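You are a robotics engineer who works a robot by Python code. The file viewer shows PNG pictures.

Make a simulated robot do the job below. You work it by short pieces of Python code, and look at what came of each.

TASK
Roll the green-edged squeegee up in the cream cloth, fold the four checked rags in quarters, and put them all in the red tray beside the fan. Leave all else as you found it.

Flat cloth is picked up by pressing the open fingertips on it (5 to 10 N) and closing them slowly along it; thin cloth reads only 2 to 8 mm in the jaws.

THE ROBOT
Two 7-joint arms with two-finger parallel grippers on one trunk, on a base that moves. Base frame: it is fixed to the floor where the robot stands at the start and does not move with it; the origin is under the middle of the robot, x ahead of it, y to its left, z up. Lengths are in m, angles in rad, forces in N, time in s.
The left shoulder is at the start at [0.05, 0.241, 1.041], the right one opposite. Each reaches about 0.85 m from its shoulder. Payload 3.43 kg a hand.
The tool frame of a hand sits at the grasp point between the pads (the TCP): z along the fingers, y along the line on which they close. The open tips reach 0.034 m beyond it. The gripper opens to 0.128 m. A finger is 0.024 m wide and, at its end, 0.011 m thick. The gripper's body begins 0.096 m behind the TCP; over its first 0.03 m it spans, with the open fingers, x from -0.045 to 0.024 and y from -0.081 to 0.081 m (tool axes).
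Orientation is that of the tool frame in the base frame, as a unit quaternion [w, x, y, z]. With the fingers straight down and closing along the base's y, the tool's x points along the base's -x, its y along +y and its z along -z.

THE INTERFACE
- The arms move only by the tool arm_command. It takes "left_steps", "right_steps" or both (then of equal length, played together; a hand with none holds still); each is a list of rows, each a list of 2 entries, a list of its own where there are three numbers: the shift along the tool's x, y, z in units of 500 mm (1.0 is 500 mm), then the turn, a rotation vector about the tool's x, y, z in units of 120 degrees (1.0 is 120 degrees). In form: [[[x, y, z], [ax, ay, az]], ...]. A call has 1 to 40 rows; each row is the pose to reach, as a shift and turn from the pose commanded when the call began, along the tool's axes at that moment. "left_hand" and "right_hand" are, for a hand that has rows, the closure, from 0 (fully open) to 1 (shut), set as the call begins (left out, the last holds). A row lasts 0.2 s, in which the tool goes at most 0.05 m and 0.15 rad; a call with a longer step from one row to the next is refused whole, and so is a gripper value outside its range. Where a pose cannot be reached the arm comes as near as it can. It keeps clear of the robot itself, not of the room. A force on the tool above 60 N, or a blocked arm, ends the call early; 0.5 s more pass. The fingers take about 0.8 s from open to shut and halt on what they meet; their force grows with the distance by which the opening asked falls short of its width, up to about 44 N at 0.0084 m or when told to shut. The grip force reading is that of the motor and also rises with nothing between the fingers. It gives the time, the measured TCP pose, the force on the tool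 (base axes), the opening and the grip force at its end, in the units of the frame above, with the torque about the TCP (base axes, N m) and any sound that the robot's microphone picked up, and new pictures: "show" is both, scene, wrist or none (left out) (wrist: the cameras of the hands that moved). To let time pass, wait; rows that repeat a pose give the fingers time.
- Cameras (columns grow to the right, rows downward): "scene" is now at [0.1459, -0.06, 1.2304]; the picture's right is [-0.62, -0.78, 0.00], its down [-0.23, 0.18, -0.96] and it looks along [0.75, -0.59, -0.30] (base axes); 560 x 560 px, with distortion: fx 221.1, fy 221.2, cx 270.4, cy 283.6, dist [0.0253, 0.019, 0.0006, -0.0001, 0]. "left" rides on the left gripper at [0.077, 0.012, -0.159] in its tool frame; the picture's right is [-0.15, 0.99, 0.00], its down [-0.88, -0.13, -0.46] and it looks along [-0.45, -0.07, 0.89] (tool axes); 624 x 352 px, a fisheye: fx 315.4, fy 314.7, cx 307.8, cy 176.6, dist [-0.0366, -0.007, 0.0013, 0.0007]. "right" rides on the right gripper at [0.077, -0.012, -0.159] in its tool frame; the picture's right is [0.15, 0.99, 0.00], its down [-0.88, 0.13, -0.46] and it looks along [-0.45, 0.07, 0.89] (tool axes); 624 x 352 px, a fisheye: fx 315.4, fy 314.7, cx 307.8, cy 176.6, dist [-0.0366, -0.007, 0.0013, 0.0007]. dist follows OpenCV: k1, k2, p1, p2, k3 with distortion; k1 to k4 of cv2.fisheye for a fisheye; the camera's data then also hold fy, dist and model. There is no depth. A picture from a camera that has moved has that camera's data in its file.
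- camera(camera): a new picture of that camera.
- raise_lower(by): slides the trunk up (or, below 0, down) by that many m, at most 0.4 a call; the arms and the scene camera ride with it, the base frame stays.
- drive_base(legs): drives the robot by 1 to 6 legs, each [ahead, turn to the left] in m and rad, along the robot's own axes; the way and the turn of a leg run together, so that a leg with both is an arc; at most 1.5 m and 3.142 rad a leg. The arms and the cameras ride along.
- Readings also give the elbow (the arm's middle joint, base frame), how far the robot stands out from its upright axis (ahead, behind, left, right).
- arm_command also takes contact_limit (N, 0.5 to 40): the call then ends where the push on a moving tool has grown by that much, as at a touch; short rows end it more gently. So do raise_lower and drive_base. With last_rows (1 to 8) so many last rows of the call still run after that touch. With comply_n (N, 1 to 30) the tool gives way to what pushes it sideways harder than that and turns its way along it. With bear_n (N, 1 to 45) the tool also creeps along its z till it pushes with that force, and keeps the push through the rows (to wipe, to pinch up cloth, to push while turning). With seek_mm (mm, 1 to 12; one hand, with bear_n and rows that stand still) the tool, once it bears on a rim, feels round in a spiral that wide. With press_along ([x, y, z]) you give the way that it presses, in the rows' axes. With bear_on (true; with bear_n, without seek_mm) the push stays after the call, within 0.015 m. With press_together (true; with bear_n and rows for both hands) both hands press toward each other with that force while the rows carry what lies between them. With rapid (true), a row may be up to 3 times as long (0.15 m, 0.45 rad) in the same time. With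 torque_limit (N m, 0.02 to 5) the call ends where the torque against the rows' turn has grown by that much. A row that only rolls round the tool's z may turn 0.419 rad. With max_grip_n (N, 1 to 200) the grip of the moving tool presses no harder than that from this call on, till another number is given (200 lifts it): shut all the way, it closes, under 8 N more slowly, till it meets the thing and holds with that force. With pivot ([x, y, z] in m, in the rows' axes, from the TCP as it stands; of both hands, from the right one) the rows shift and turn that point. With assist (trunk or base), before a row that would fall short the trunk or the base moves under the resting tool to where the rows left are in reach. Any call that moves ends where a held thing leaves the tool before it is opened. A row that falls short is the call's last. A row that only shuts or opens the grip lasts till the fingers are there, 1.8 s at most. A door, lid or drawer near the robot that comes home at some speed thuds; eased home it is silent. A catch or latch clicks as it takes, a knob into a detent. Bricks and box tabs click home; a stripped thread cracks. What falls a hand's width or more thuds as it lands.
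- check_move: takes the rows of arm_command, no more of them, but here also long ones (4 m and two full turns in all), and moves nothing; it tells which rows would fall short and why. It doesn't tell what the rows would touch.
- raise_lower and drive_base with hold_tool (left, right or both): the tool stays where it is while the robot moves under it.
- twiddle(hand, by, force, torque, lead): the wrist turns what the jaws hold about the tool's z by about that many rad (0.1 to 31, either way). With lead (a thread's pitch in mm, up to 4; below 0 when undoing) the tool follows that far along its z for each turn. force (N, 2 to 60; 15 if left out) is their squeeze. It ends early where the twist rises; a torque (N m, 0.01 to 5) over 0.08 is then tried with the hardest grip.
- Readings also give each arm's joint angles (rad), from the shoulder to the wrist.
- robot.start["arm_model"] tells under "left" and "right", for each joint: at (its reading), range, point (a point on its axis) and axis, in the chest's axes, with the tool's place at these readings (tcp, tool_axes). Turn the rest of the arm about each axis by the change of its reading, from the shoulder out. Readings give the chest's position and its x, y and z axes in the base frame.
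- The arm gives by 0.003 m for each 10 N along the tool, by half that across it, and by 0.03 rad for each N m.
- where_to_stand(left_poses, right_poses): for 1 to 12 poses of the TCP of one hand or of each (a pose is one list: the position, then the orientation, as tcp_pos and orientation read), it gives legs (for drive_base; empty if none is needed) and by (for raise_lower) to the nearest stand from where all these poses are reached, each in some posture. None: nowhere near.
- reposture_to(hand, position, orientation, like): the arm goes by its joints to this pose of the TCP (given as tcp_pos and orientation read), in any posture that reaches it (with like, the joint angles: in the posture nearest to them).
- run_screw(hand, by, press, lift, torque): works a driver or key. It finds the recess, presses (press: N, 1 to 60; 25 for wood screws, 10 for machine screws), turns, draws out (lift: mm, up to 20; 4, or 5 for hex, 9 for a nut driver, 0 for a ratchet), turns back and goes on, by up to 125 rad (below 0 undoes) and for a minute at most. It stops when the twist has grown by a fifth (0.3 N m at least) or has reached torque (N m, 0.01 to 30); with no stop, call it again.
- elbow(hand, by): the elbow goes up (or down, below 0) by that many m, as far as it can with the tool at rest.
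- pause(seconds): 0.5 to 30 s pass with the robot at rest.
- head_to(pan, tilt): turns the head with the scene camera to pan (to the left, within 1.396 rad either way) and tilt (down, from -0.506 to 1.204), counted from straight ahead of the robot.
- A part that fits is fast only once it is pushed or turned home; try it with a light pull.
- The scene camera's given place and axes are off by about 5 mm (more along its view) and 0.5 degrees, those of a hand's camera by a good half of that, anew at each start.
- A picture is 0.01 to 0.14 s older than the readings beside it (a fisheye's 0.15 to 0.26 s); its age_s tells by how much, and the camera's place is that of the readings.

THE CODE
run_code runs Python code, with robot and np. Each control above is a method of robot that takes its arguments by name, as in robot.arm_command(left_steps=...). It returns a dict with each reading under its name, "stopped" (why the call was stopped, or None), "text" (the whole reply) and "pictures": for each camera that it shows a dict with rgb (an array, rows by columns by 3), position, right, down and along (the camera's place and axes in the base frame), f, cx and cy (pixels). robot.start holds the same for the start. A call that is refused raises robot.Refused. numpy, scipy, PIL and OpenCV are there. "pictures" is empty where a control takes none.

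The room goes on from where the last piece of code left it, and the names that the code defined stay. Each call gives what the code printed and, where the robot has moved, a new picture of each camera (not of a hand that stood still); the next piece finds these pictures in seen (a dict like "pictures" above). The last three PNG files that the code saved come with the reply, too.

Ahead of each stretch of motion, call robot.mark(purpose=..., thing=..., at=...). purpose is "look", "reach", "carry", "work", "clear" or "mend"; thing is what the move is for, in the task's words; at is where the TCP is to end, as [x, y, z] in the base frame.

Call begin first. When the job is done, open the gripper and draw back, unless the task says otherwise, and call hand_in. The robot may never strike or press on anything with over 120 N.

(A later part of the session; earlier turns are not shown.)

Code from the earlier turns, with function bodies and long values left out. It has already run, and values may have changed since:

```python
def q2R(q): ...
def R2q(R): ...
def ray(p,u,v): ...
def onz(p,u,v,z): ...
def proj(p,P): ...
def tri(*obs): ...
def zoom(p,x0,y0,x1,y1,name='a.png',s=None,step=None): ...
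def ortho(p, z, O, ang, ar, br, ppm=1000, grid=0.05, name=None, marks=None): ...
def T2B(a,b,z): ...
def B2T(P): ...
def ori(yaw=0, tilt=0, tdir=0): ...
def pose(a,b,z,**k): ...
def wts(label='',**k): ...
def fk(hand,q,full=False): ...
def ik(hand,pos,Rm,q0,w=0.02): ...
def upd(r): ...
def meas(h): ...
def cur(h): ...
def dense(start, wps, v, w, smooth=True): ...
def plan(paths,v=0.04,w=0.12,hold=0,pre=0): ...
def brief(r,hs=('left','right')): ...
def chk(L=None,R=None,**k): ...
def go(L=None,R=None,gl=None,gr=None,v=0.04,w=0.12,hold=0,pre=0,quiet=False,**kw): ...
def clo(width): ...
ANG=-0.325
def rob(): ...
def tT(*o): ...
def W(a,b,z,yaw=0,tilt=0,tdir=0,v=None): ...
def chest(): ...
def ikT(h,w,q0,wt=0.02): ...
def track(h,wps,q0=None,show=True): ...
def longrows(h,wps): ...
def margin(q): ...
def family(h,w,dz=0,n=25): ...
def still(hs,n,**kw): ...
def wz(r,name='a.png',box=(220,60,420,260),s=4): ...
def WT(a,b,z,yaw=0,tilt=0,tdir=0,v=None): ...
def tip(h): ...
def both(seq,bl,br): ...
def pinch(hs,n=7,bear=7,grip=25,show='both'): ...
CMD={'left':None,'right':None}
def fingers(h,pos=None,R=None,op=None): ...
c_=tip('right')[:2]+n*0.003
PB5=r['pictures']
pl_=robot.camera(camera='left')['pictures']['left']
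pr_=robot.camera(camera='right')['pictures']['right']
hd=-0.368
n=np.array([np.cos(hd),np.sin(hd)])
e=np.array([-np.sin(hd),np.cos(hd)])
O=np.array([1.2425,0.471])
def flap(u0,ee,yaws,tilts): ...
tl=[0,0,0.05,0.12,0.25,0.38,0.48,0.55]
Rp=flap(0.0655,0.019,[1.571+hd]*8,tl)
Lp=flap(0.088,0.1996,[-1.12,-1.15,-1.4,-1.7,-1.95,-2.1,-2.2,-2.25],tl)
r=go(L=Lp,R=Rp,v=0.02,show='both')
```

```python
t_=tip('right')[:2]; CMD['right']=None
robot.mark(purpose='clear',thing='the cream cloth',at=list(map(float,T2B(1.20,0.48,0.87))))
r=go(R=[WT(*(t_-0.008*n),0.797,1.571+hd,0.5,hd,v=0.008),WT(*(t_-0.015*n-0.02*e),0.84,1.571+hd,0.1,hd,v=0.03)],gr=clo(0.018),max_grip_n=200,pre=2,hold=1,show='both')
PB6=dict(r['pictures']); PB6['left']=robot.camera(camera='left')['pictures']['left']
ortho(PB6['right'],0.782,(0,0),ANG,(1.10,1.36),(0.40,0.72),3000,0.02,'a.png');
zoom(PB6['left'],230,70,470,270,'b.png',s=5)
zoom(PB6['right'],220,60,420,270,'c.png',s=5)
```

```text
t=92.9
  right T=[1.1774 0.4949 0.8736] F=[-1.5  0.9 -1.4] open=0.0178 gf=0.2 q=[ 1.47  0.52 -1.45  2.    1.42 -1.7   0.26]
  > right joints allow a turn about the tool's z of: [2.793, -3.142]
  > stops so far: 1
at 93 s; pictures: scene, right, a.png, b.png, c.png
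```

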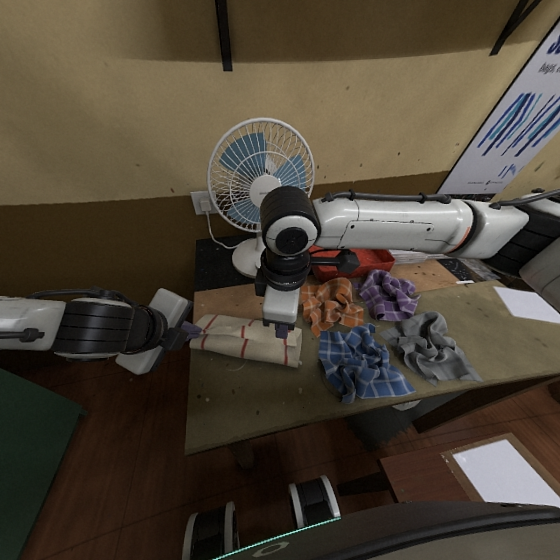

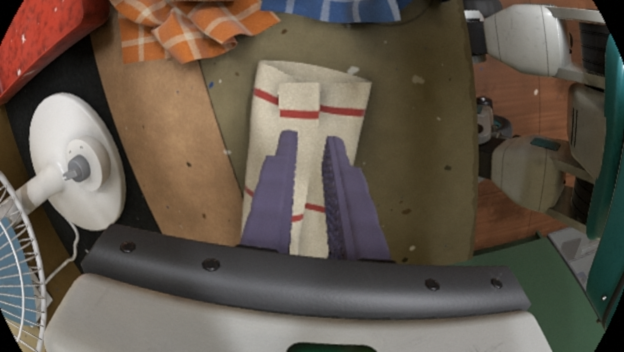

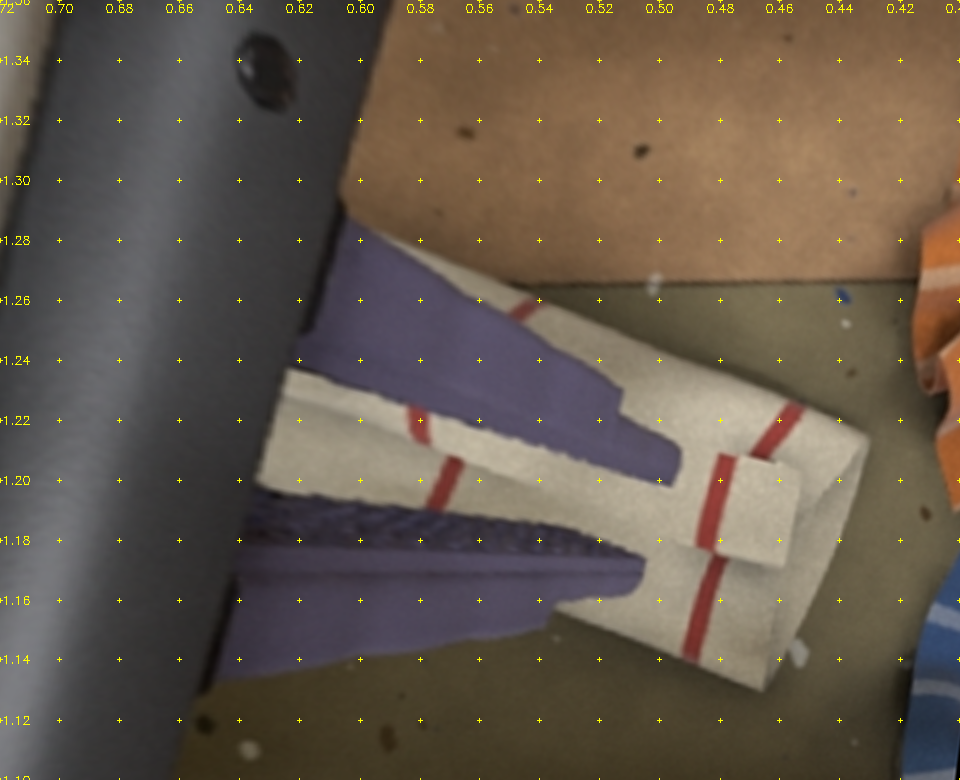

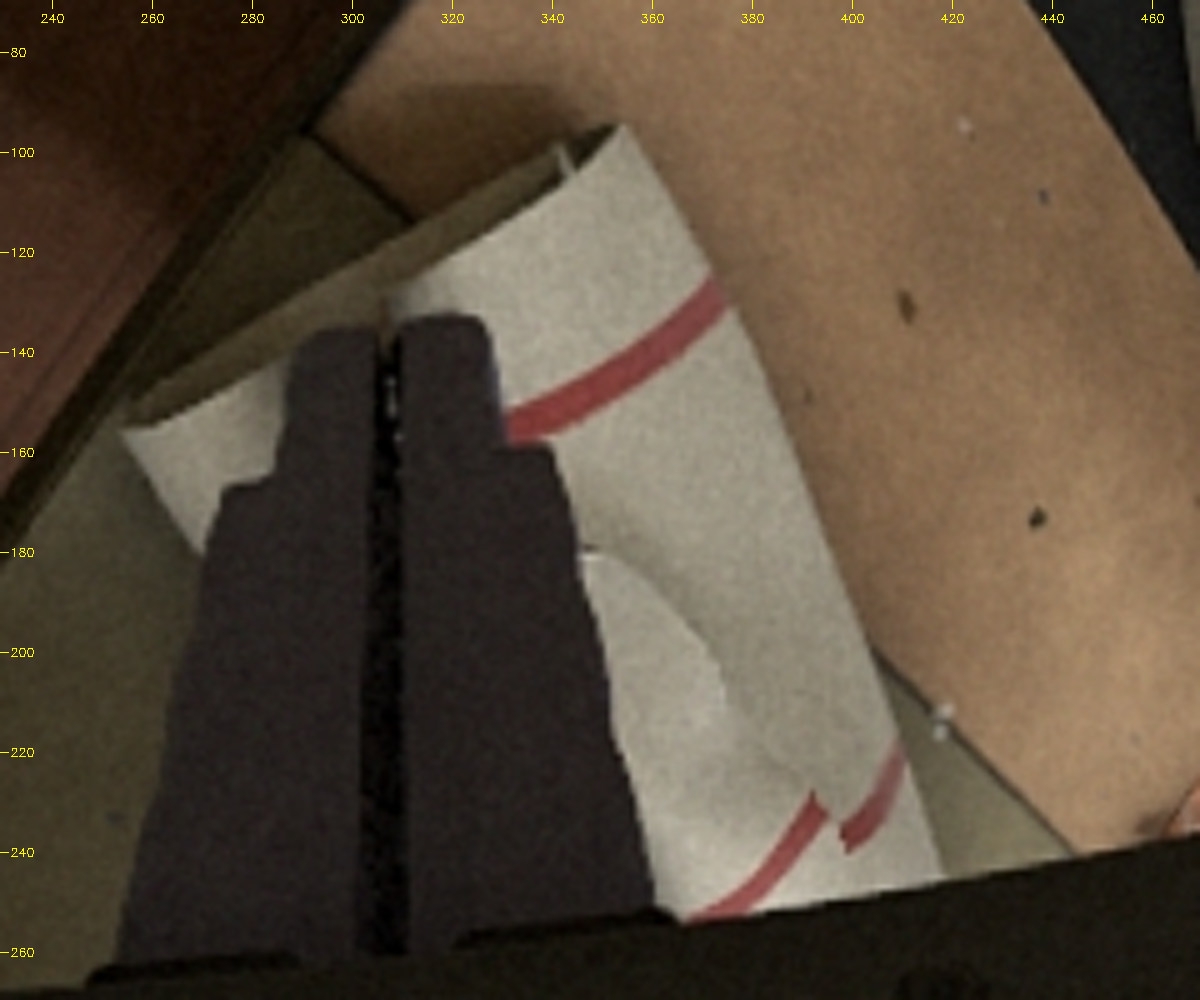

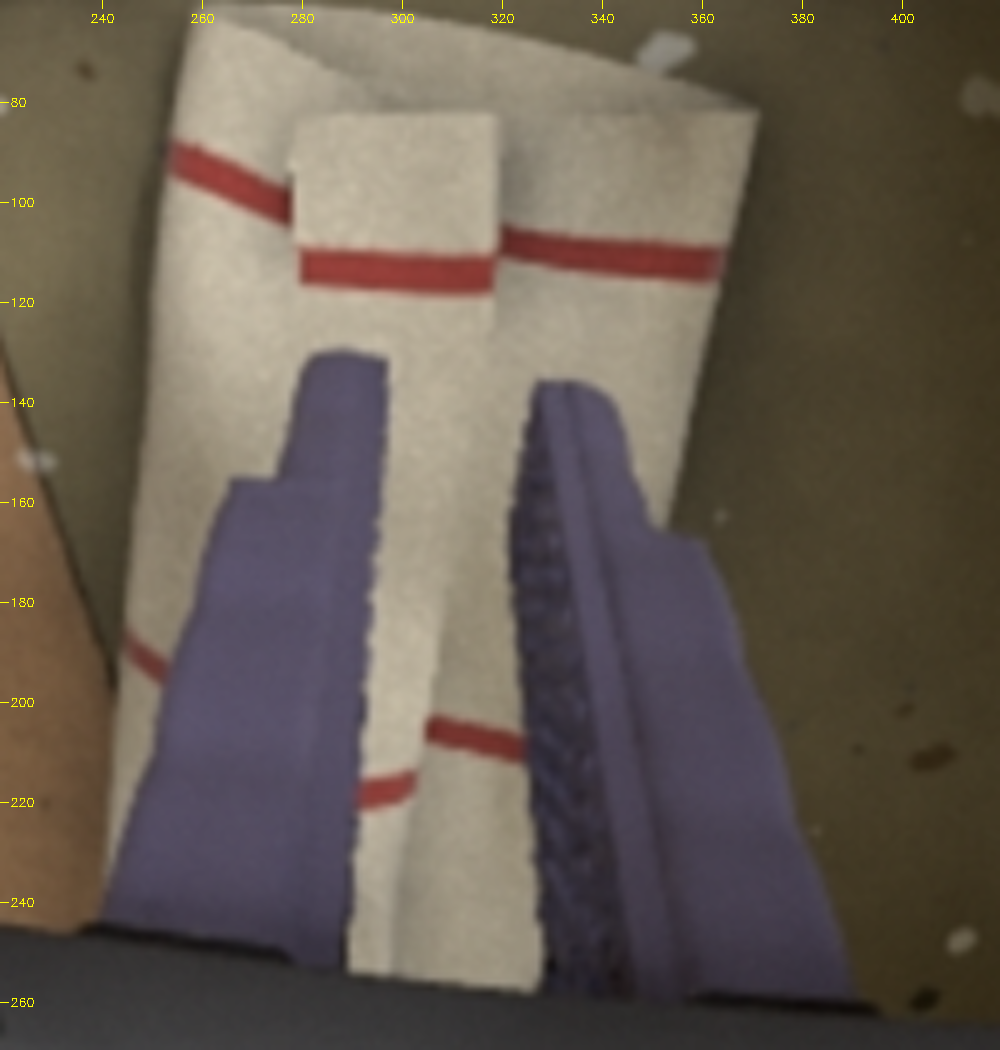

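```python
zoom(PB6['scene'],180,295,320,385,'a.png',s=10,step=10)
print('cuff stripe crest end',tT((PB6['right'],318,114),(r0:=PB6['scene'],287,340)))
print('mid stripe free edge (left cam)',[B2T(onz(PB6['left'],393,229,z)) for z in(0.785,0.795,0.805)])
print('mid stripe crest (right cam)',[B2T(onz(PB6['right'],303,216,z)) for z in(0.785,0.795,0.805)])
print('right stripe free end',[B2T(onz(PB6['right'],279.5,112.5,z)) for z in(0.785,0.795,0.805)])
print('right stripe crest',[B2T(onz(PB6['right'],318,114,z)) for z in(0.785,0.795,0.805)])
print('main stripe at far fold',[B2T(onz(PB6['right'],254,91,z)) for z in(0.77,)],'at near fold',B2T(onz(PB6['right'],363,112.5,0.778)))
```

```text
cuff stripe crest end (array([1.1752, 0.4814, 0.7947]), [0.0003, 0.0003])
mid stripe free edge (left cam) [array([1.2437, 0.5675, 0.785 ]), array([1.2417, 0.5786, 0.795 ]), array([1.2397, 0.5897, 0.805 ])]
mid stripe crest (right cam) [array([1.211 , 0.5774, 0.785 ]), array([1.2083, 0.5713, 0.795 ]), array([1.2057, 0.5652, 0.805 ])]
right stripe free end [array([1.2075, 0.4764, 0.785 ]), array([1.205 , 0.4743, 0.795 ]), array([1.2025, 0.4723, 0.805 ])]
right stripe crest [array([1.1767, 0.484 , 0.785 ]), array([1.1754, 0.4816, 0.795 ]), array([1.1742, 0.4792, 0.805 ])]
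main stripe at far fold [array([1.2286, 0.4556, 0.77  ])] at near fold [1.1404 0.491  0.778 ]
at 93 s; pictures: a.png
```

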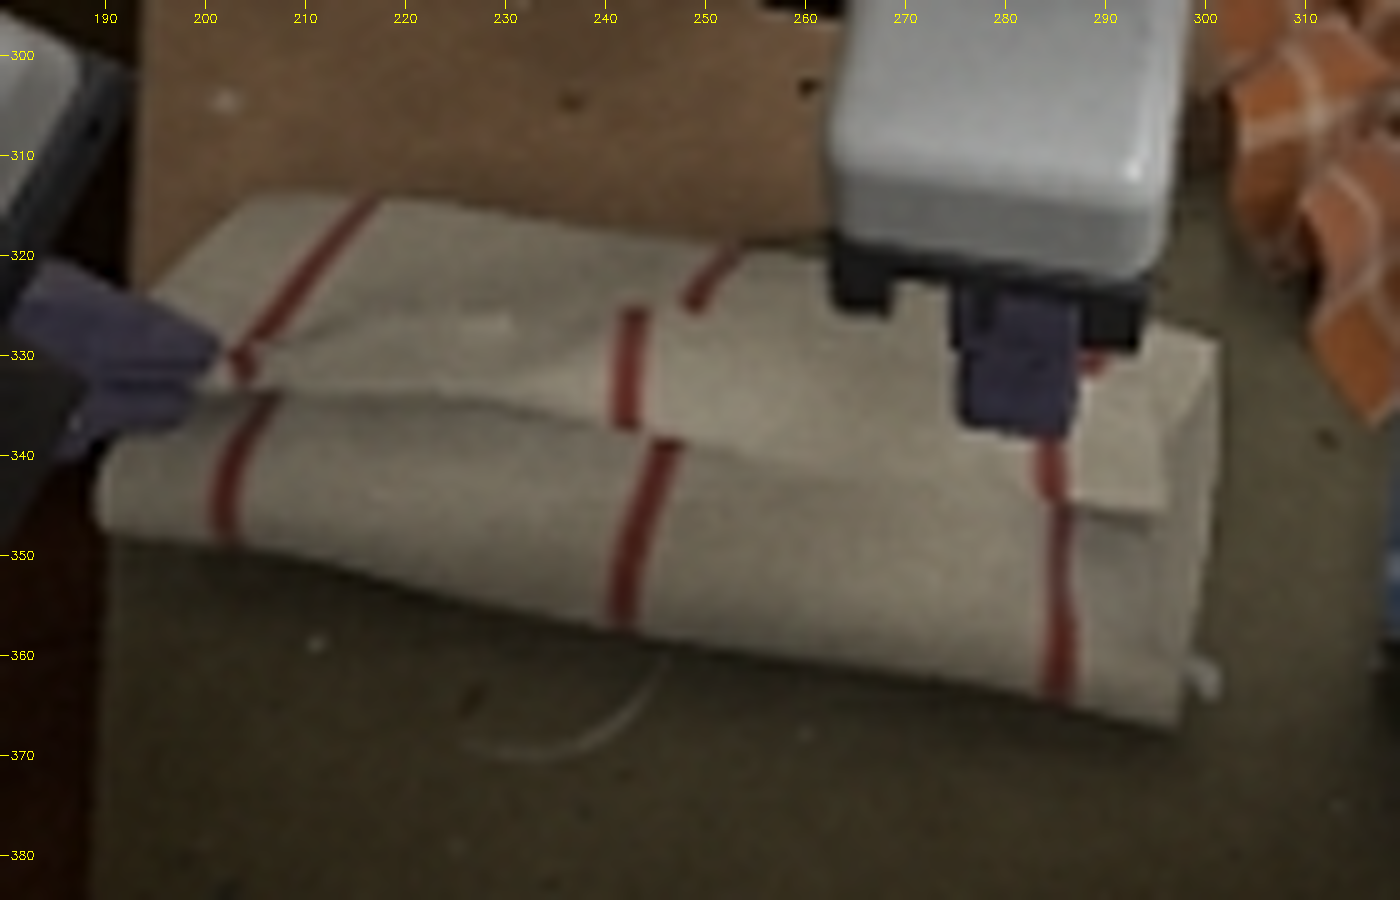

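```python
S=PB6['scene']
def ue(X): d=X[:2]-O; return np.array([d@n,d@e,X[2]])
for nme,o in [('mid free',((S,243,325.5),(PB6['left'],393,229))),('mid crest',((S,242,337.5),(PB6['right'],303,216))),('right corner crest',((S,296,345.5),(PB6['right'],319,83))),('right stripe crest',((S,285,344),(PB6['right'],318,114))),('mid near fold',((S,241.5,356),(PB6['right'],326,209))),('right near fold',((S,285,364),(PB6['right'],363,112.5))),('mid far fold',((S,252,319.5),(PB6['right'],245.5,188),(PB6['left'],409,222)))]:
    X,er=tT(*o); print(nme,X,ue(X),er)
```

```text
mid free [1.2405 0.5744 0.7891] [-0.039   0.0958  0.7891] [0.0026, 0.0026]
mid crest [1.2126 0.5817 0.7776] [-0.0677  0.0926  0.7776] [0.0004, 0.0004]
right corner crest [1.1711 0.4601 0.7701] [-0.0626 -0.0359  0.7701] [0.0012, 0.0012]
right stripe crest [1.1771 0.4854 0.7757] [-0.0662 -0.0101  0.7757] [0.0011, 0.0011]
mid near fold [1.1891 0.5922 0.7452] [-0.0934  0.0939  0.7452] [0.0067, 0.0067]
right near fold [1.1388 0.4949 0.7575] [-0.1054 -0.015   0.7575] [0.0019, 0.0019]
mid far fold [1.2607 0.5465 0.7764] [-0.0102  0.077   0.7764] [0.0044, 0.0032, 0.0021]
at 93 s; pictures: none, as the robot has not moved
```

```python
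def UE(u,ee,z,yaw,tilt=0,v=None): return WT(*(O+u*n+ee*e),z,yaw,tilt,hd,v)
op=0.05; yR=1.571+hd; tl=-0.08
def pad(u,z,v=None,ee=0.04):  # far pad's lower corner at (u,z)
    return UE(u-op/2,ee,z+op/2*np.sin(-tl),yR,tl,v)
robot.mark(purpose='mend',thing='the cream cloth',at=list(map(float,pad(-0.1,0.785)[0])))
r=go(R=[pad(-0.026,0.81,0.025),pad(-0.026,0.7835,0.012)],gr=clo(op),hold=1,show='wrist')
print(ue(tip('right')))
wz(r['pictures'],'b.png')
r=go(R=[pad(-0.042,0.7835,0.008),pad(-0.055,0.787,0.008),pad(-0.07,0.786,0.008),pad(-0.08,0.7835,0.008),pad(-0.108,0.7825,0.01),pad(-0.112,0.83,0.025)],show='both',hold=1)
PB7=dict(r['pictures'])
zoom(PB7['scene'],180,295,320,385,'a.png',s=10,step=10)
ortho(PB7['right'],0.78,(0,0),ANG,(1.08,1.34),(0.40,0.72),3000,0.02,'c.png');
```

```text
t=94.5
  right T=[1.2114 0.5254 0.8185] F=[-0.5  0.4  1.5] open=0.0497 gf=0.0 q=[ 1.36  0.4  -1.46  1.66  1.46 -1.62  0.04]
  > right joints allow a turn about the tool's z of: [2.967, -2.967]
  > stops so far: 1
[-0.0511  0.0394  0.7846]
t=97.4
  right T=[1.1312 0.5562 0.8648] F=[ 0.  -0.8 -1.5] open=0.0497 gf=0.1 q=[ 1.41  0.36 -1.42  1.92  1.53 -1.7   0.35]
  > right joints allow a turn about the tool's z of: [2.618, -3.316]
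  > stops so far: 1
at 97 s; pictures: scene, right, b.png, a.png, c.png
```

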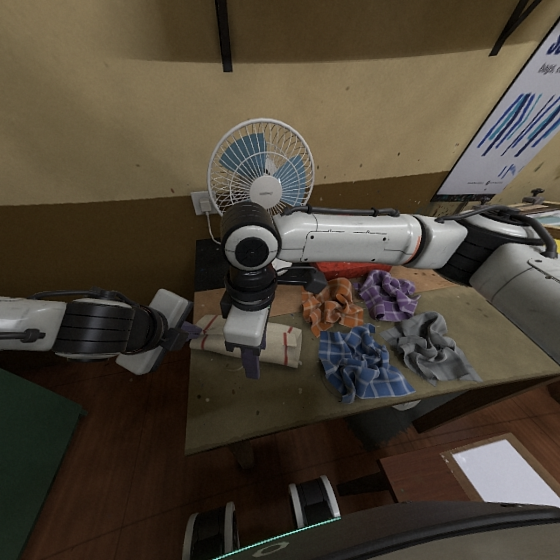

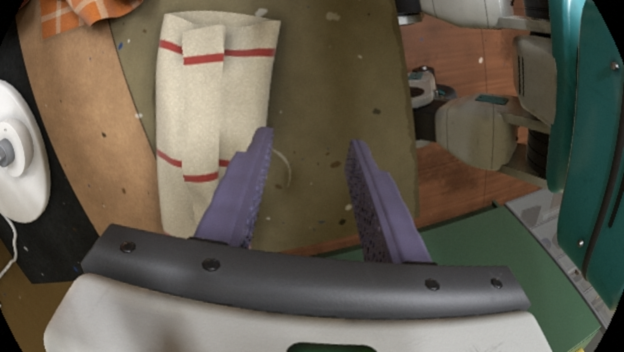

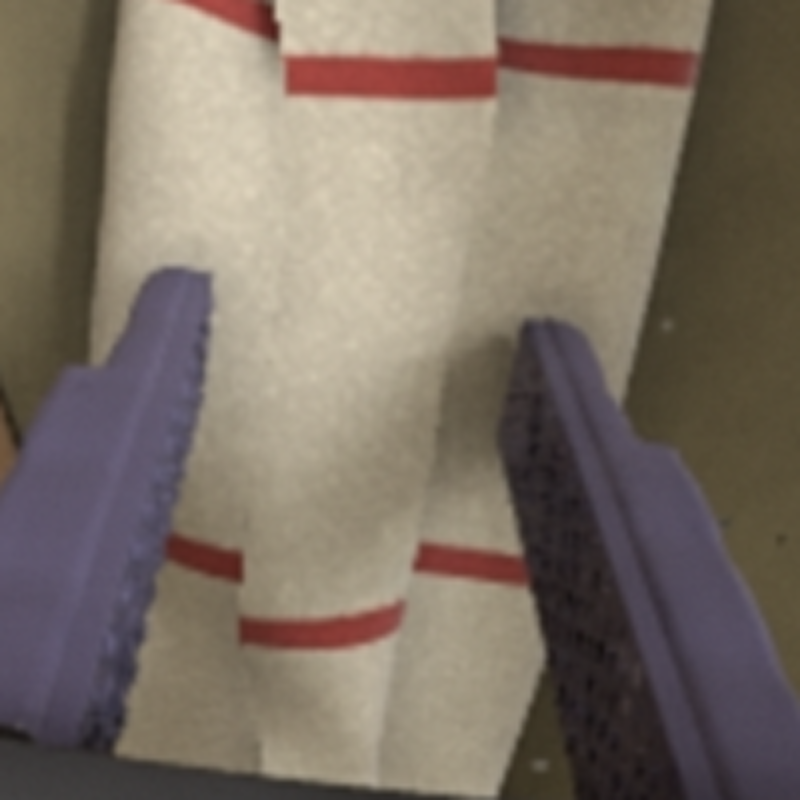

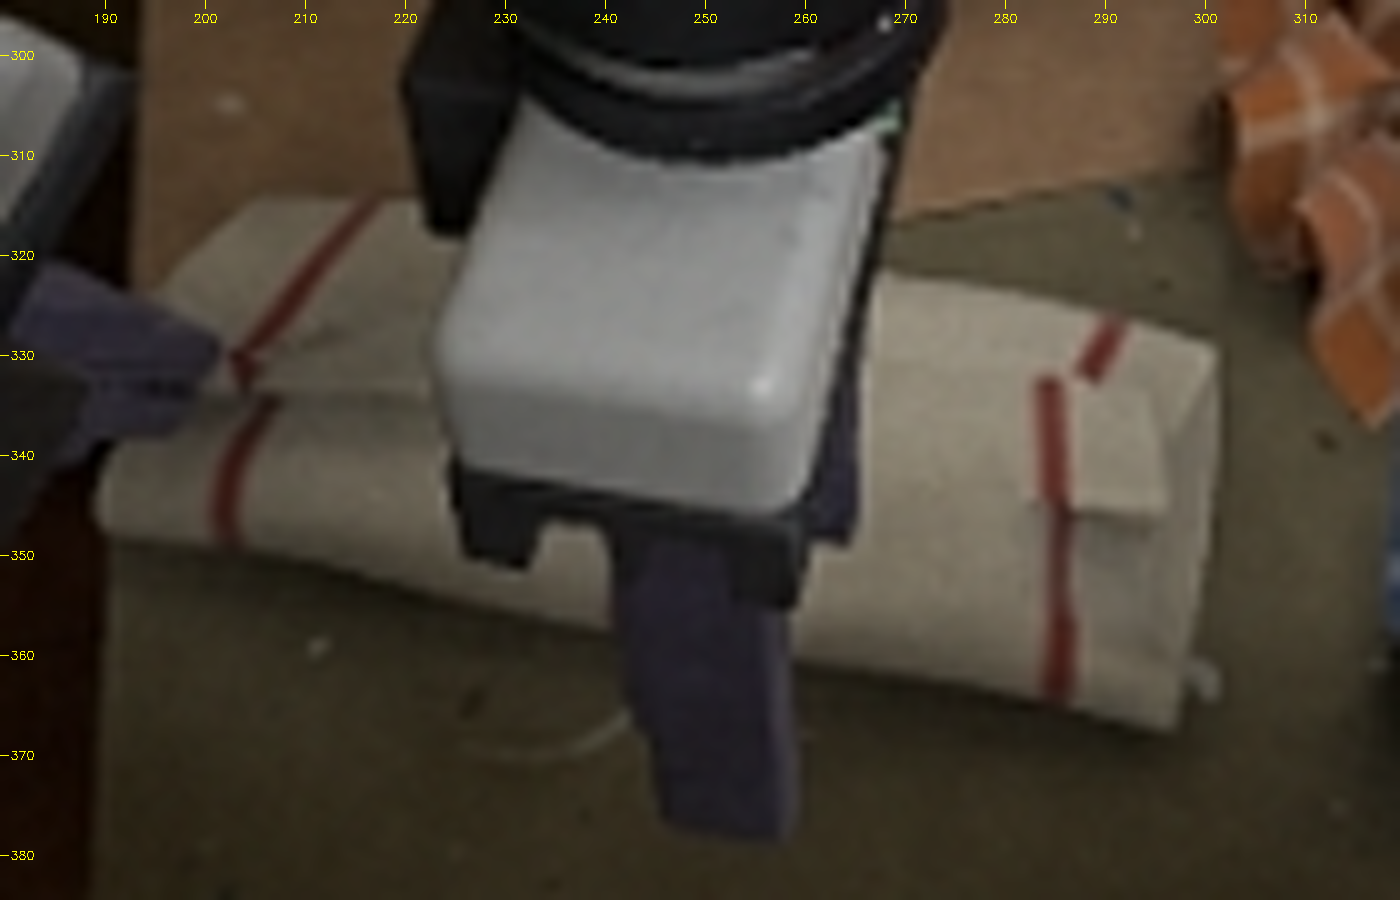

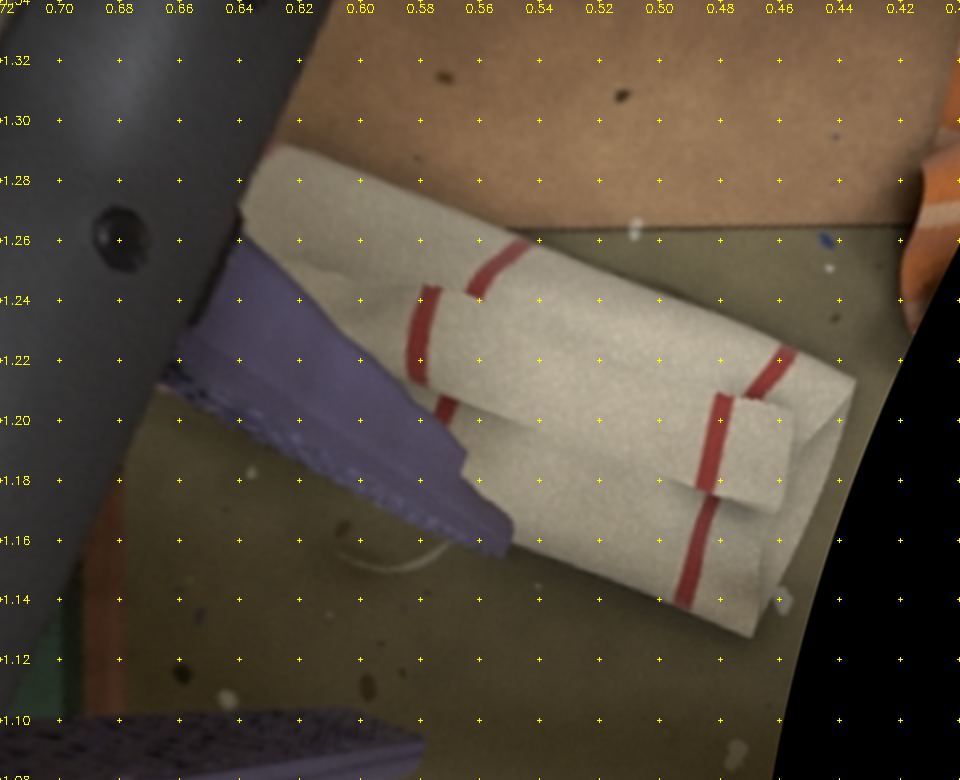

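```python
zoom(PB7['right'],140,0,300,250,'a.png',s=5,step=10)
R7=PB7['right']; R6=PB6['right']; S7=PB7['scene']
for nme,o in [('R stripe free',((R7,183.5,60.5),(R6,279.5,112.5),(S7,284.3,332))),('R stripe crest',((R7,223.5,57),(R6,318,114),(S7,285.3,345))),('mid crest',((R7,218,175),(R6,303,216))),('mid free',((R7,183,177.5),(PB6['left'],393,229),(S,243,325.5))),('R stripe flap at cuff edge',((R7,182,49),(R6,278,101))),('R near fold',((R7,275.5,52),(R6,363,112.5))),('free corner',((R7,182.5,32),(R6,279,83)))]:
    X,er=tT(*o); print(nme,X,ue(X),er)
```

```text
R stripe free [1.2099 0.4782 0.7741] [-0.033  -0.005   0.7741] [0.0003, 0.0006, 0.0006]
R stripe crest [1.177  0.4855 0.7735] [-0.0663 -0.01    0.7735] [0.0007, 0.0016, 0.0023]
mid crest [1.2134 0.5831 0.7759] [-0.0674  0.0941  0.7759] [0.0001, 0.0001]
mid free [1.2412 0.5732 0.7876] [-0.038   0.0949  0.7876] [0.0011, 0.0025, 0.003]
R stripe flap at cuff edge [1.2089 0.4684 0.7738] [-0.0305 -0.0145  0.7738] [0.0002, 0.0002]
R near fold [1.1387 0.4947 0.7618] [-0.1053 -0.0152  0.7618] [0.0014, 0.0014]
free corner [1.206  0.4542 0.7677] [-0.028  -0.0288  0.7677] [0.0002, 0.0002]
at 97 s; pictures: a.png
```

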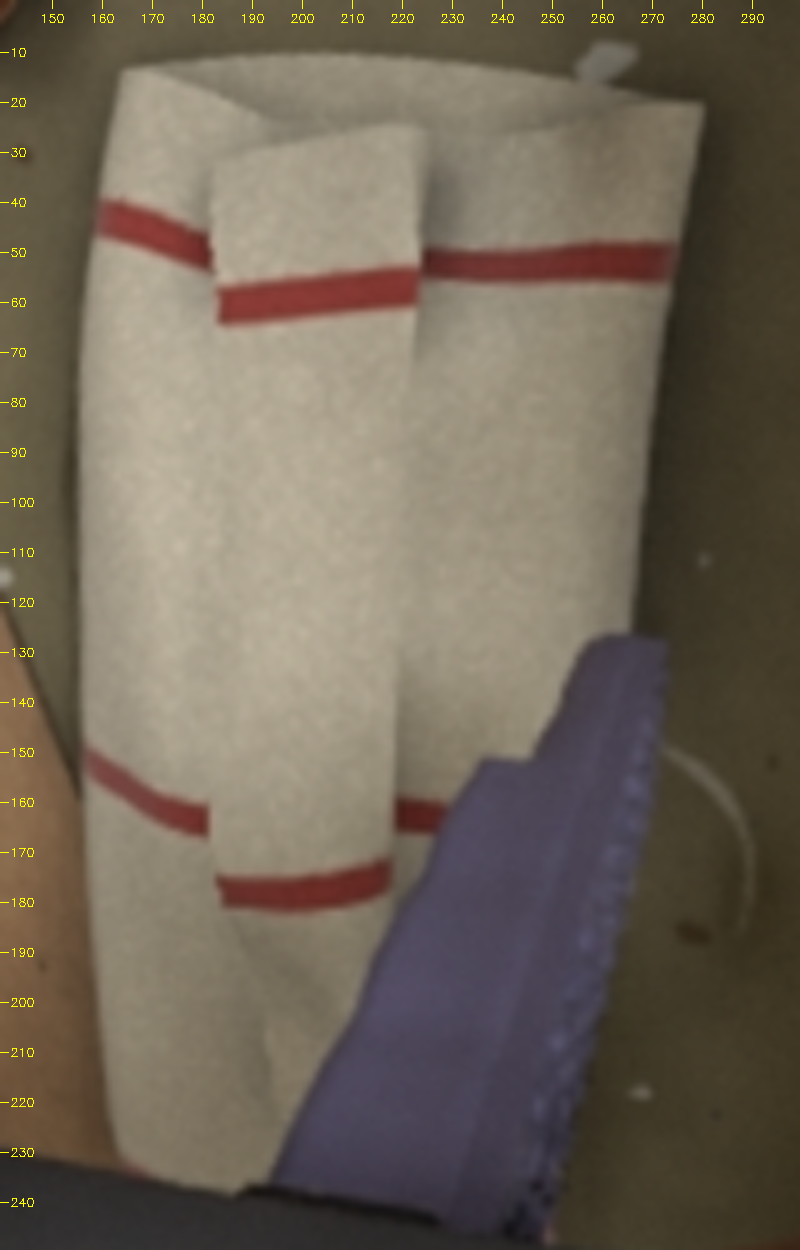

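```python
L7=robot.camera(camera='left')['pictures']['left']
zoom(L7,320,160,440,260,'a.png',s=10,step=10)
for z in (0.772,0.776,0.78,0.784,0.788):
    print(z,'flap: R',ue(B2T(onz(R7,180,163.5,z))),'L',ue(B2T(onz(L7,400,237,z))),'S',ue(B2T(onz(S,248.7,325,z))))
for z in (0.78,0.784,0.788,0.792):
    print(z,'cuff: R',ue(B2T(onz(R7,183.5,177.5,z))),'L',ue(B2T(onz(L7,393.5,229.5,z))),'S',ue(B2T(onz(S,243,325.5,z))))
```

```text
0.772 flap: R [-0.0304  0.0884  0.772 ] L [-0.0221  0.0634  0.772 ] S [-0.0276  0.086   0.772 ]
0.776 flap: R [-0.0317  0.0864  0.776 ] L [-0.0245  0.0675  0.776 ] S [-0.0302  0.0851  0.776 ]
0.78 flap: R [-0.0329  0.0844  0.78  ] L [-0.027   0.0717  0.78  ] S [-0.0327  0.0842  0.78  ]
0.784 flap: R [-0.0342  0.0824  0.784 ] L [-0.0294  0.0758  0.784 ] S [-0.0352  0.0833  0.784 ]
0.788 flap: R [-0.0355  0.0804  0.788 ] L [-0.0318  0.08    0.788 ] S [-0.0378  0.0824  0.788 ]
0.78 cuff: R [-0.0358  0.098   0.78  ] L [-0.0305  0.0849  0.78  ] S [-0.0365  0.0978  0.78  ]
0.784 cuff: R [-0.037   0.0958  0.784 ] L [-0.0329  0.0888  0.784 ] S [-0.039   0.0968  0.784 ]
0.788 cuff: R [-0.0383  0.0936  0.788 ] L [-0.0352  0.0926  0.788 ] S [-0.0415  0.0958  0.788 ]
0.792 cuff: R [-0.0395  0.0913  0.792 ] L [-0.0376  0.0965  0.792 ] S [-0.044   0.0948  0.792 ]
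at 97 s; pictures: a.png
```

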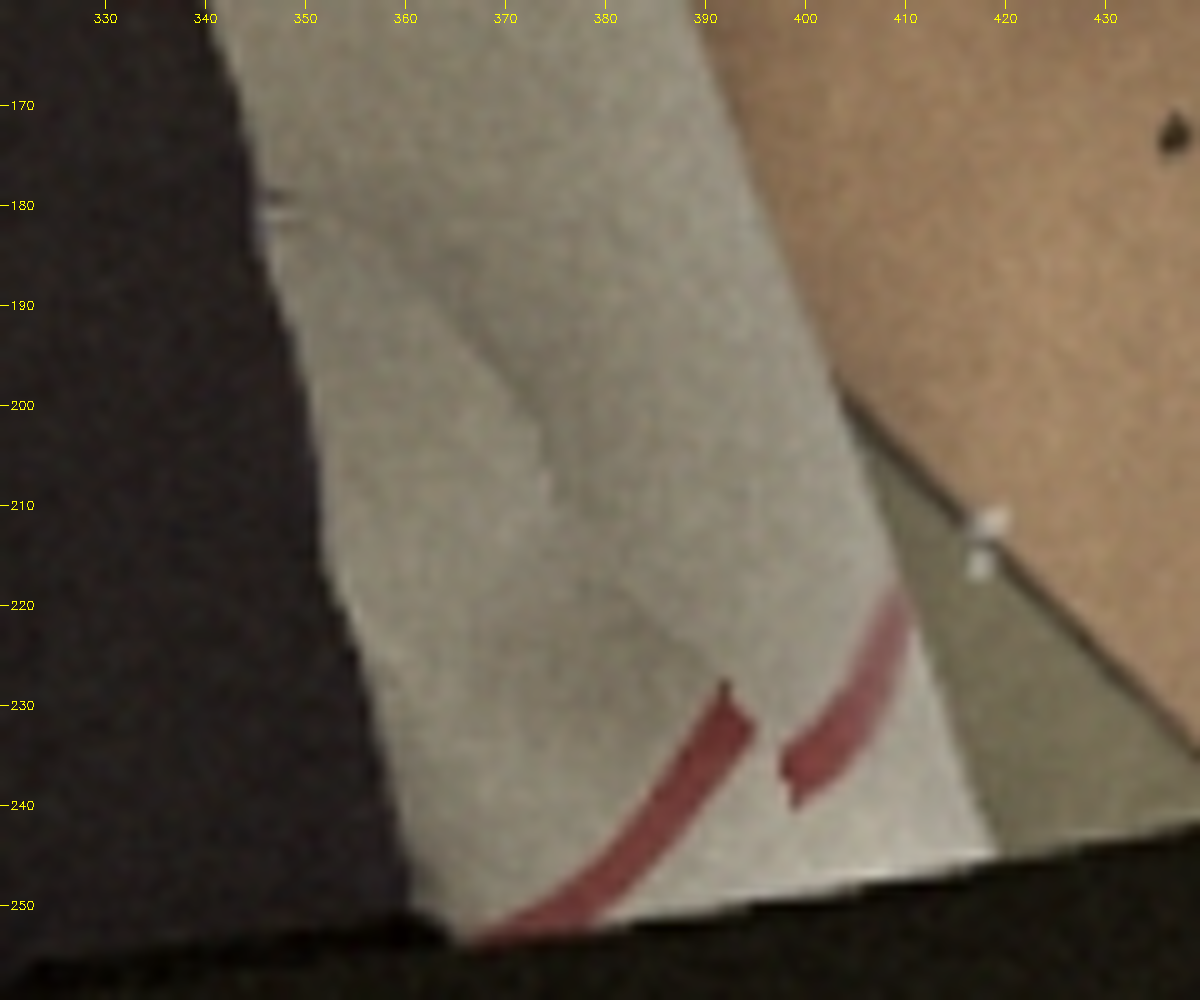

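```python
tl=0.45; ee=0.055
robot.mark(purpose='mend',thing='the cream cloth',at=list(map(float,UE(-0.095,ee,0.785,yR,tl)[0])))
r=go(R=[UE(-0.04,ee,0.815,yR,tl,0.025),UE(-0.035,ee,0.789,yR,tl,0.012)],gr=1.0,hold=1)
dn=lambda h: list(map(float,meas(h)[1].inv().apply([0,0,-1])))
r=still(['right'],6,bear_n=4,press_along=dn('right'),show='wrist')
print(ue(tip('right')))
wz(r['pictures'],'b.png')
```

```text
t=99.4
  right T=[1.216  0.5396 0.8188] F=[-1.5 -1.   2.1] open=0.0000 gf=33.5 q=[ 1.45  0.28 -1.7   1.92  1.   -1.67  0.46]
  > right joints allow a turn about the tool's z of: [2.793, -3.665]
  > stops so far: 1
t=100.8
  right T=[1.216  0.5394 0.8155] F=[-1.1  0.8  1.5] open=0.0000 gf=34.0 q=[ 1.44  0.28 -1.7   1.92  1.   -1.67  0.47]
  > right joints allow a turn about the tool's z of: [2.793, -3.665]
  > stops so far: 1
[-0.0344  0.0541  0.785 ]
at 101 s; pictures: scene, right, b.png
```

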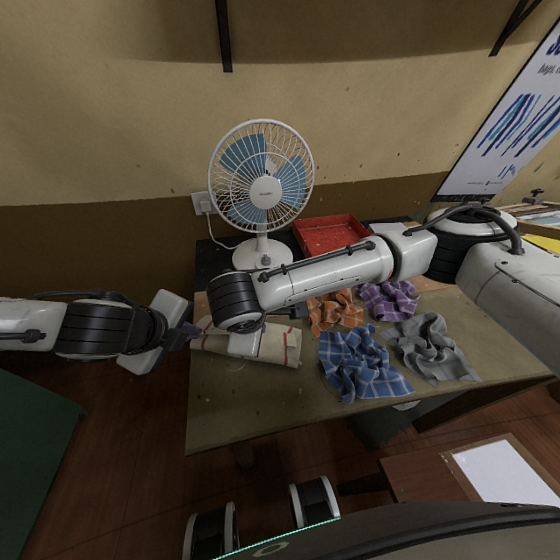

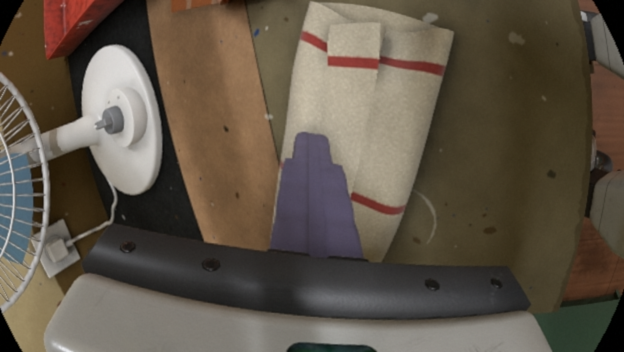

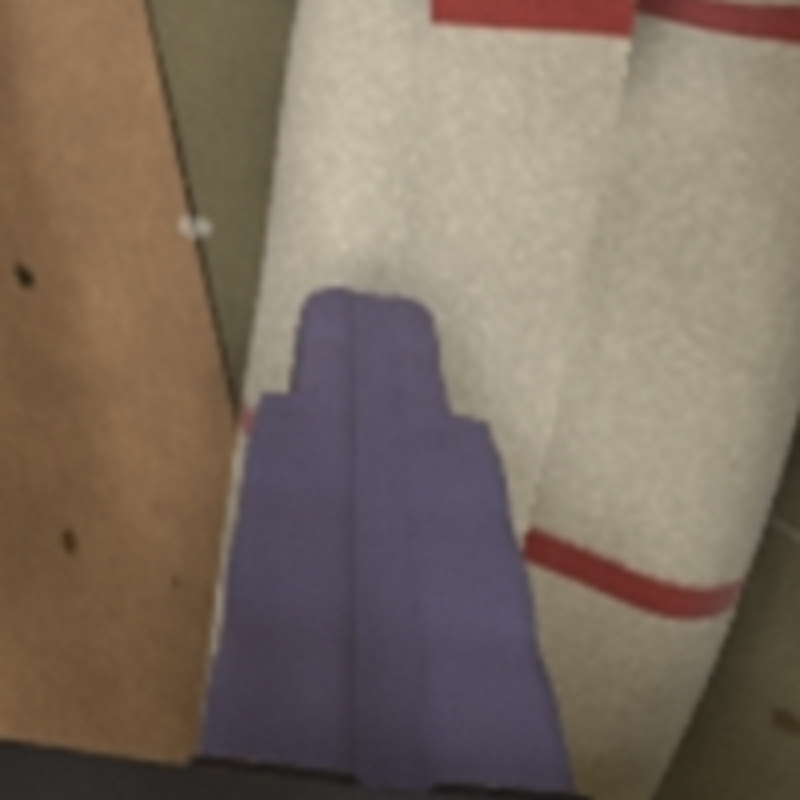

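```python
r=still(['right'],6,bear_n=6,press_along=dn('right'))
x=ue(tip('right')); print(x)
r=go(R=[UE(x[0]-0.03,x[1],x[2],yR,tl,0.005)],bear_n=4,press_along=dn('right'),show='both',hold=1)
print(ue(tip('right')))
wz(r['pictures'],'b.png',box=(220,0,520,260))
```

```text
t=102.3
  right T=[1.2161 0.5395 0.8103] F=[-1.  -1.   2.5] open=0.0000 gf=33.9 q=[ 1.44  0.28 -1.71  1.92  0.98 -1.66  0.47]
  > right joints allow a turn about the tool's z of: [2.793, -3.665]
  > stops so far: 1
[-0.0343  0.0542  0.7798]
t=104.1
  right T=[1.1886 0.5507 0.8089] F=[ 0.7 -1.2  3.4] open=0.0000 gf=33.7 q=[ 1.42  0.24 -1.71  1.98  0.98 -1.71  0.55]
  > right joints allow a turn about the tool's z of: [2.618, -3.84]
  > stops so far: 1
[-0.064   0.0549  0.7784]
at 104 s; pictures: scene, right, b.png
```

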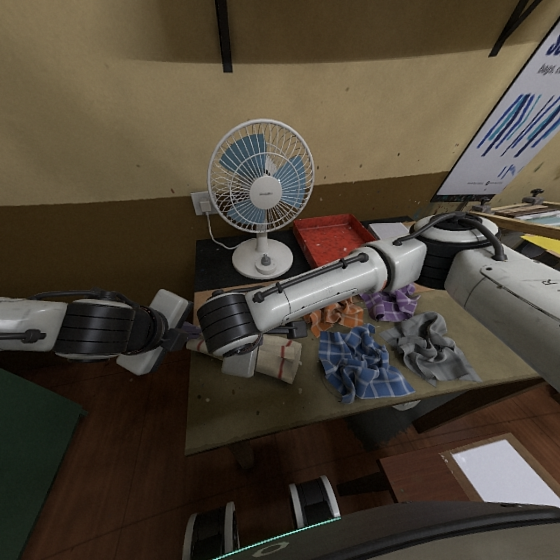

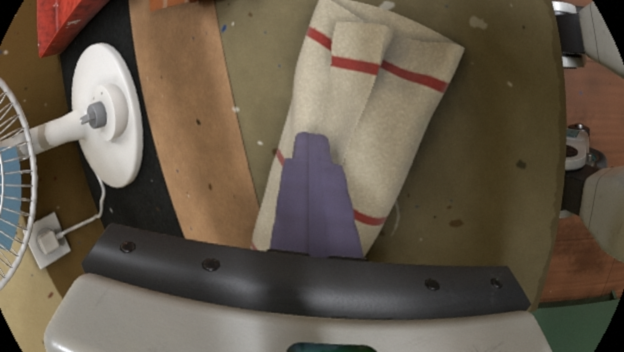

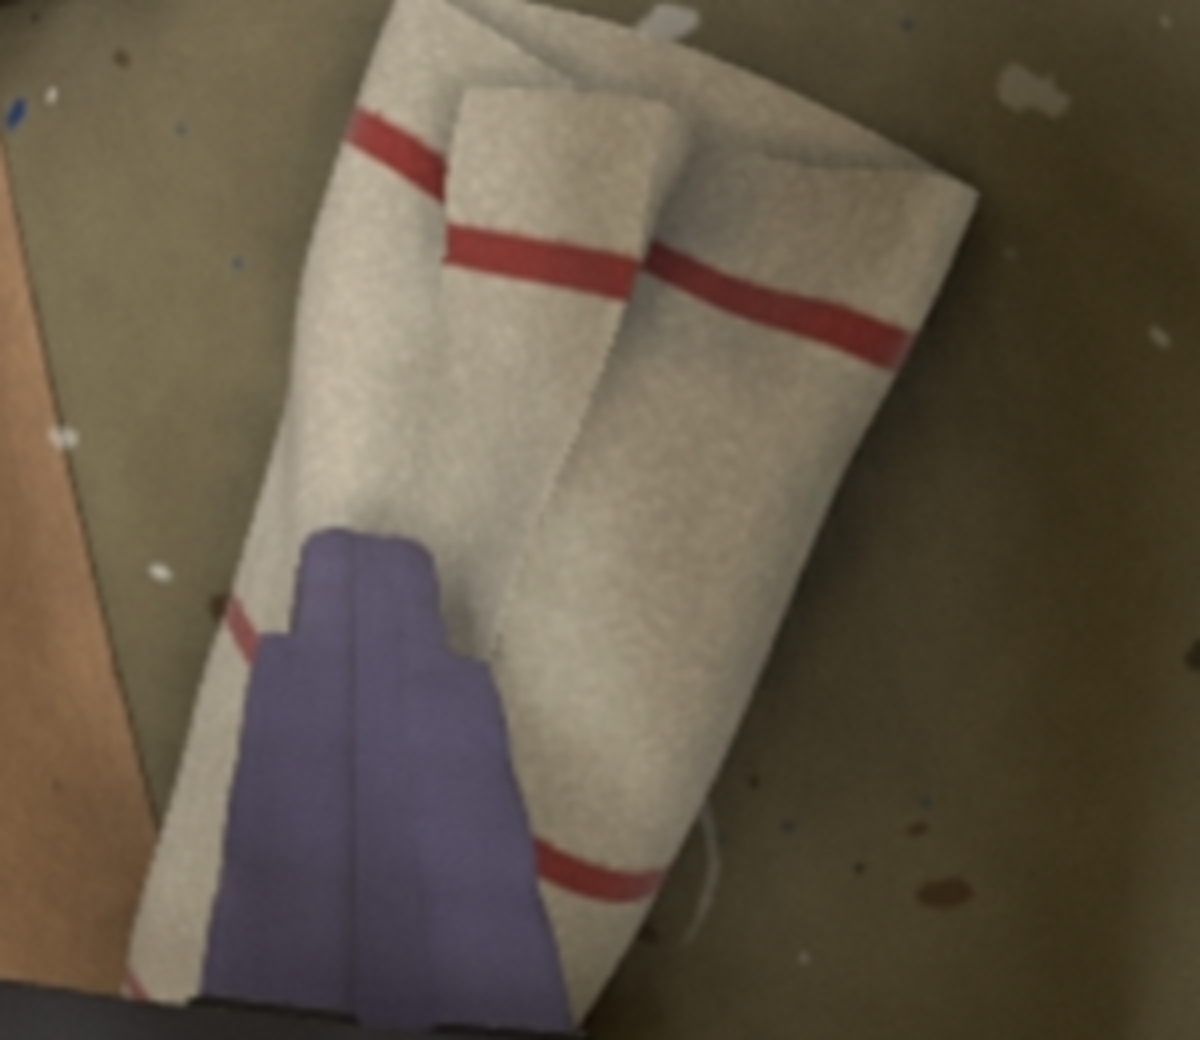

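```python
R8=r['pictures']['right']; L8=robot.camera(camera='left')['pictures']['left']
ortho(R8,0.772,(0,0),ANG,(1.06,1.34),(0.40,0.72),3000,0.02,'a.png');
ortho(L8,0.772,(0,0),ANG,(1.06,1.34),(0.44,0.76),3000,0.02,'b.png');
print(tip('right'),tip('left'))
```

```text
[1.2026 0.5453 0.7784] [1.2469 0.6842 0.7901]
at 104 s; pictures: a.png, b.png
```

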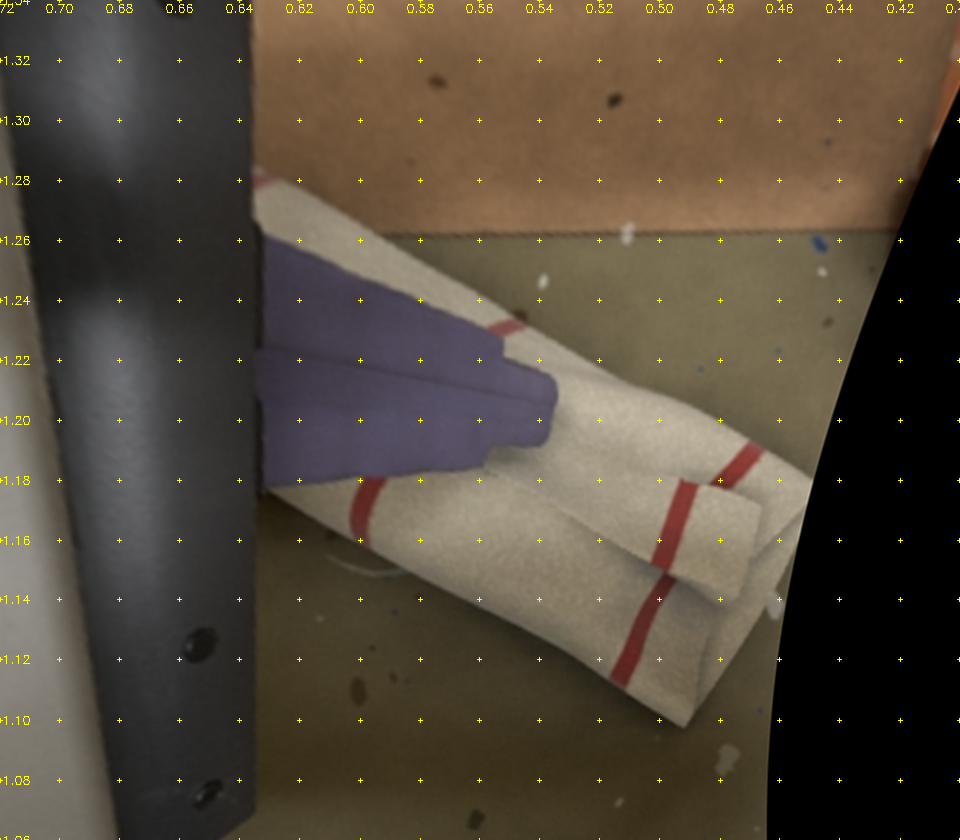

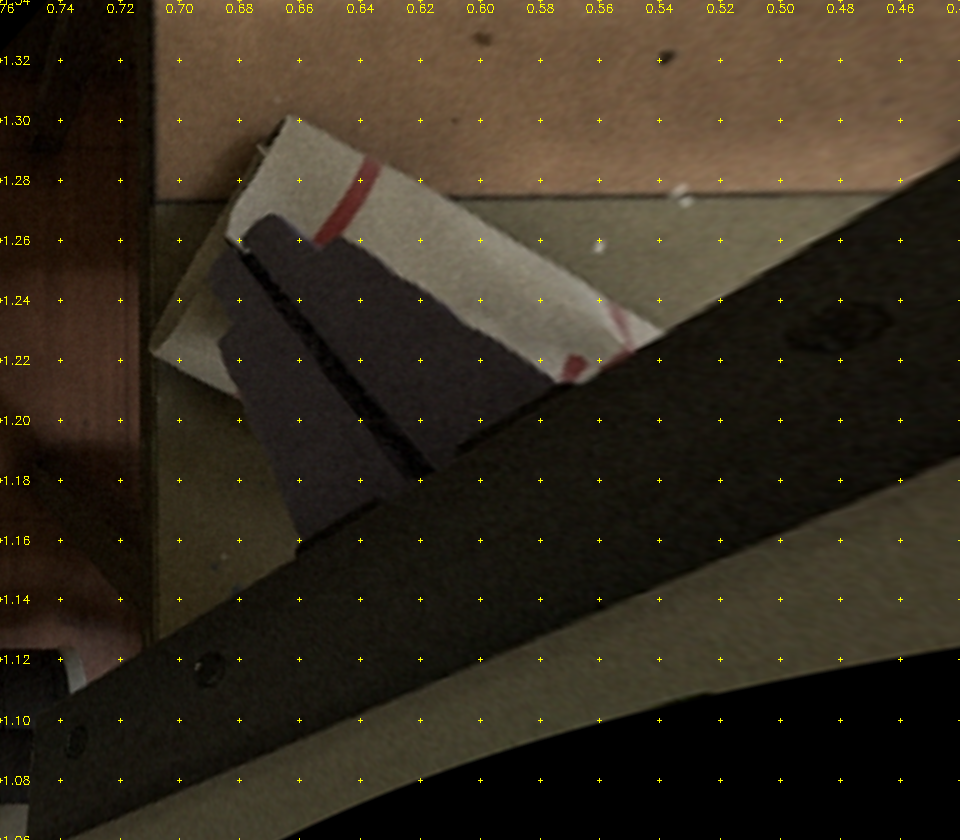

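```python
hd=-0.52; n=np.array([np.cos(hd),np.sin(hd)]); e=np.array([-np.sin(hd),np.cos(hd)]); O=np.array([1.1385,0.4705])
def UE2(u,ee,z,yaw,tilt=0,tdir=0,v=None): return WT(*(O+u*n+ee*e),z,yaw,tilt,tdir,v)
yL=-1.571+hd
cl=UE2(0,0.19,0.762,yL,0.45,hd-1.571,0.015)
robot.mark(purpose='mend',thing='the cream cloth',at=list(map(float,cl[0])))
t_=tip('left'); CMD['left']=None
L1=[WT(t_[0]-0.008,t_[1]+0.006,0.80,-2.25,0.5,-0.45,v=0.008),UE2(0,0.235,0.83,yL,0.45,hd-1.571,0.025)]
print(robot.check_move(left_steps=longrows('left',L1+[UE2(0,0.205,0.80,yL,0.45,hd-1.571),cl]))['text'])
r=go(L=L1,gl=clo(0.02),max_grip_n=200,pre=2,quiet=True)
r=go(L=[UE2(0,0.205,0.80,yL,0.45,hd-1.571,0.008)],gl=clo(0.12),hold=1,show='both')
L9=robot.camera(camera='left')['pictures']['left']
ortho(L9,0.772,(0,0),ANG,(1.10,1.36),(0.48,0.76),3000,0.02,'b.png',marks=fingers('left',cl[0],cl[1],0.12));
```

```text
every row is in reach
t=108.9
  left T=[1.2475 0.6612 0.8306] F=[-1.4 -0.5  0. ] open=0.1197 gf=0.1 q=[ 1.69  0.51 -1.95  1.45  2.18 -1.13 -1.37]
  > left joints allow a turn about the tool's z of: [1.745, -4.712]
  > stops so far: 1
at 109 s; pictures: scene, left, b.png
```

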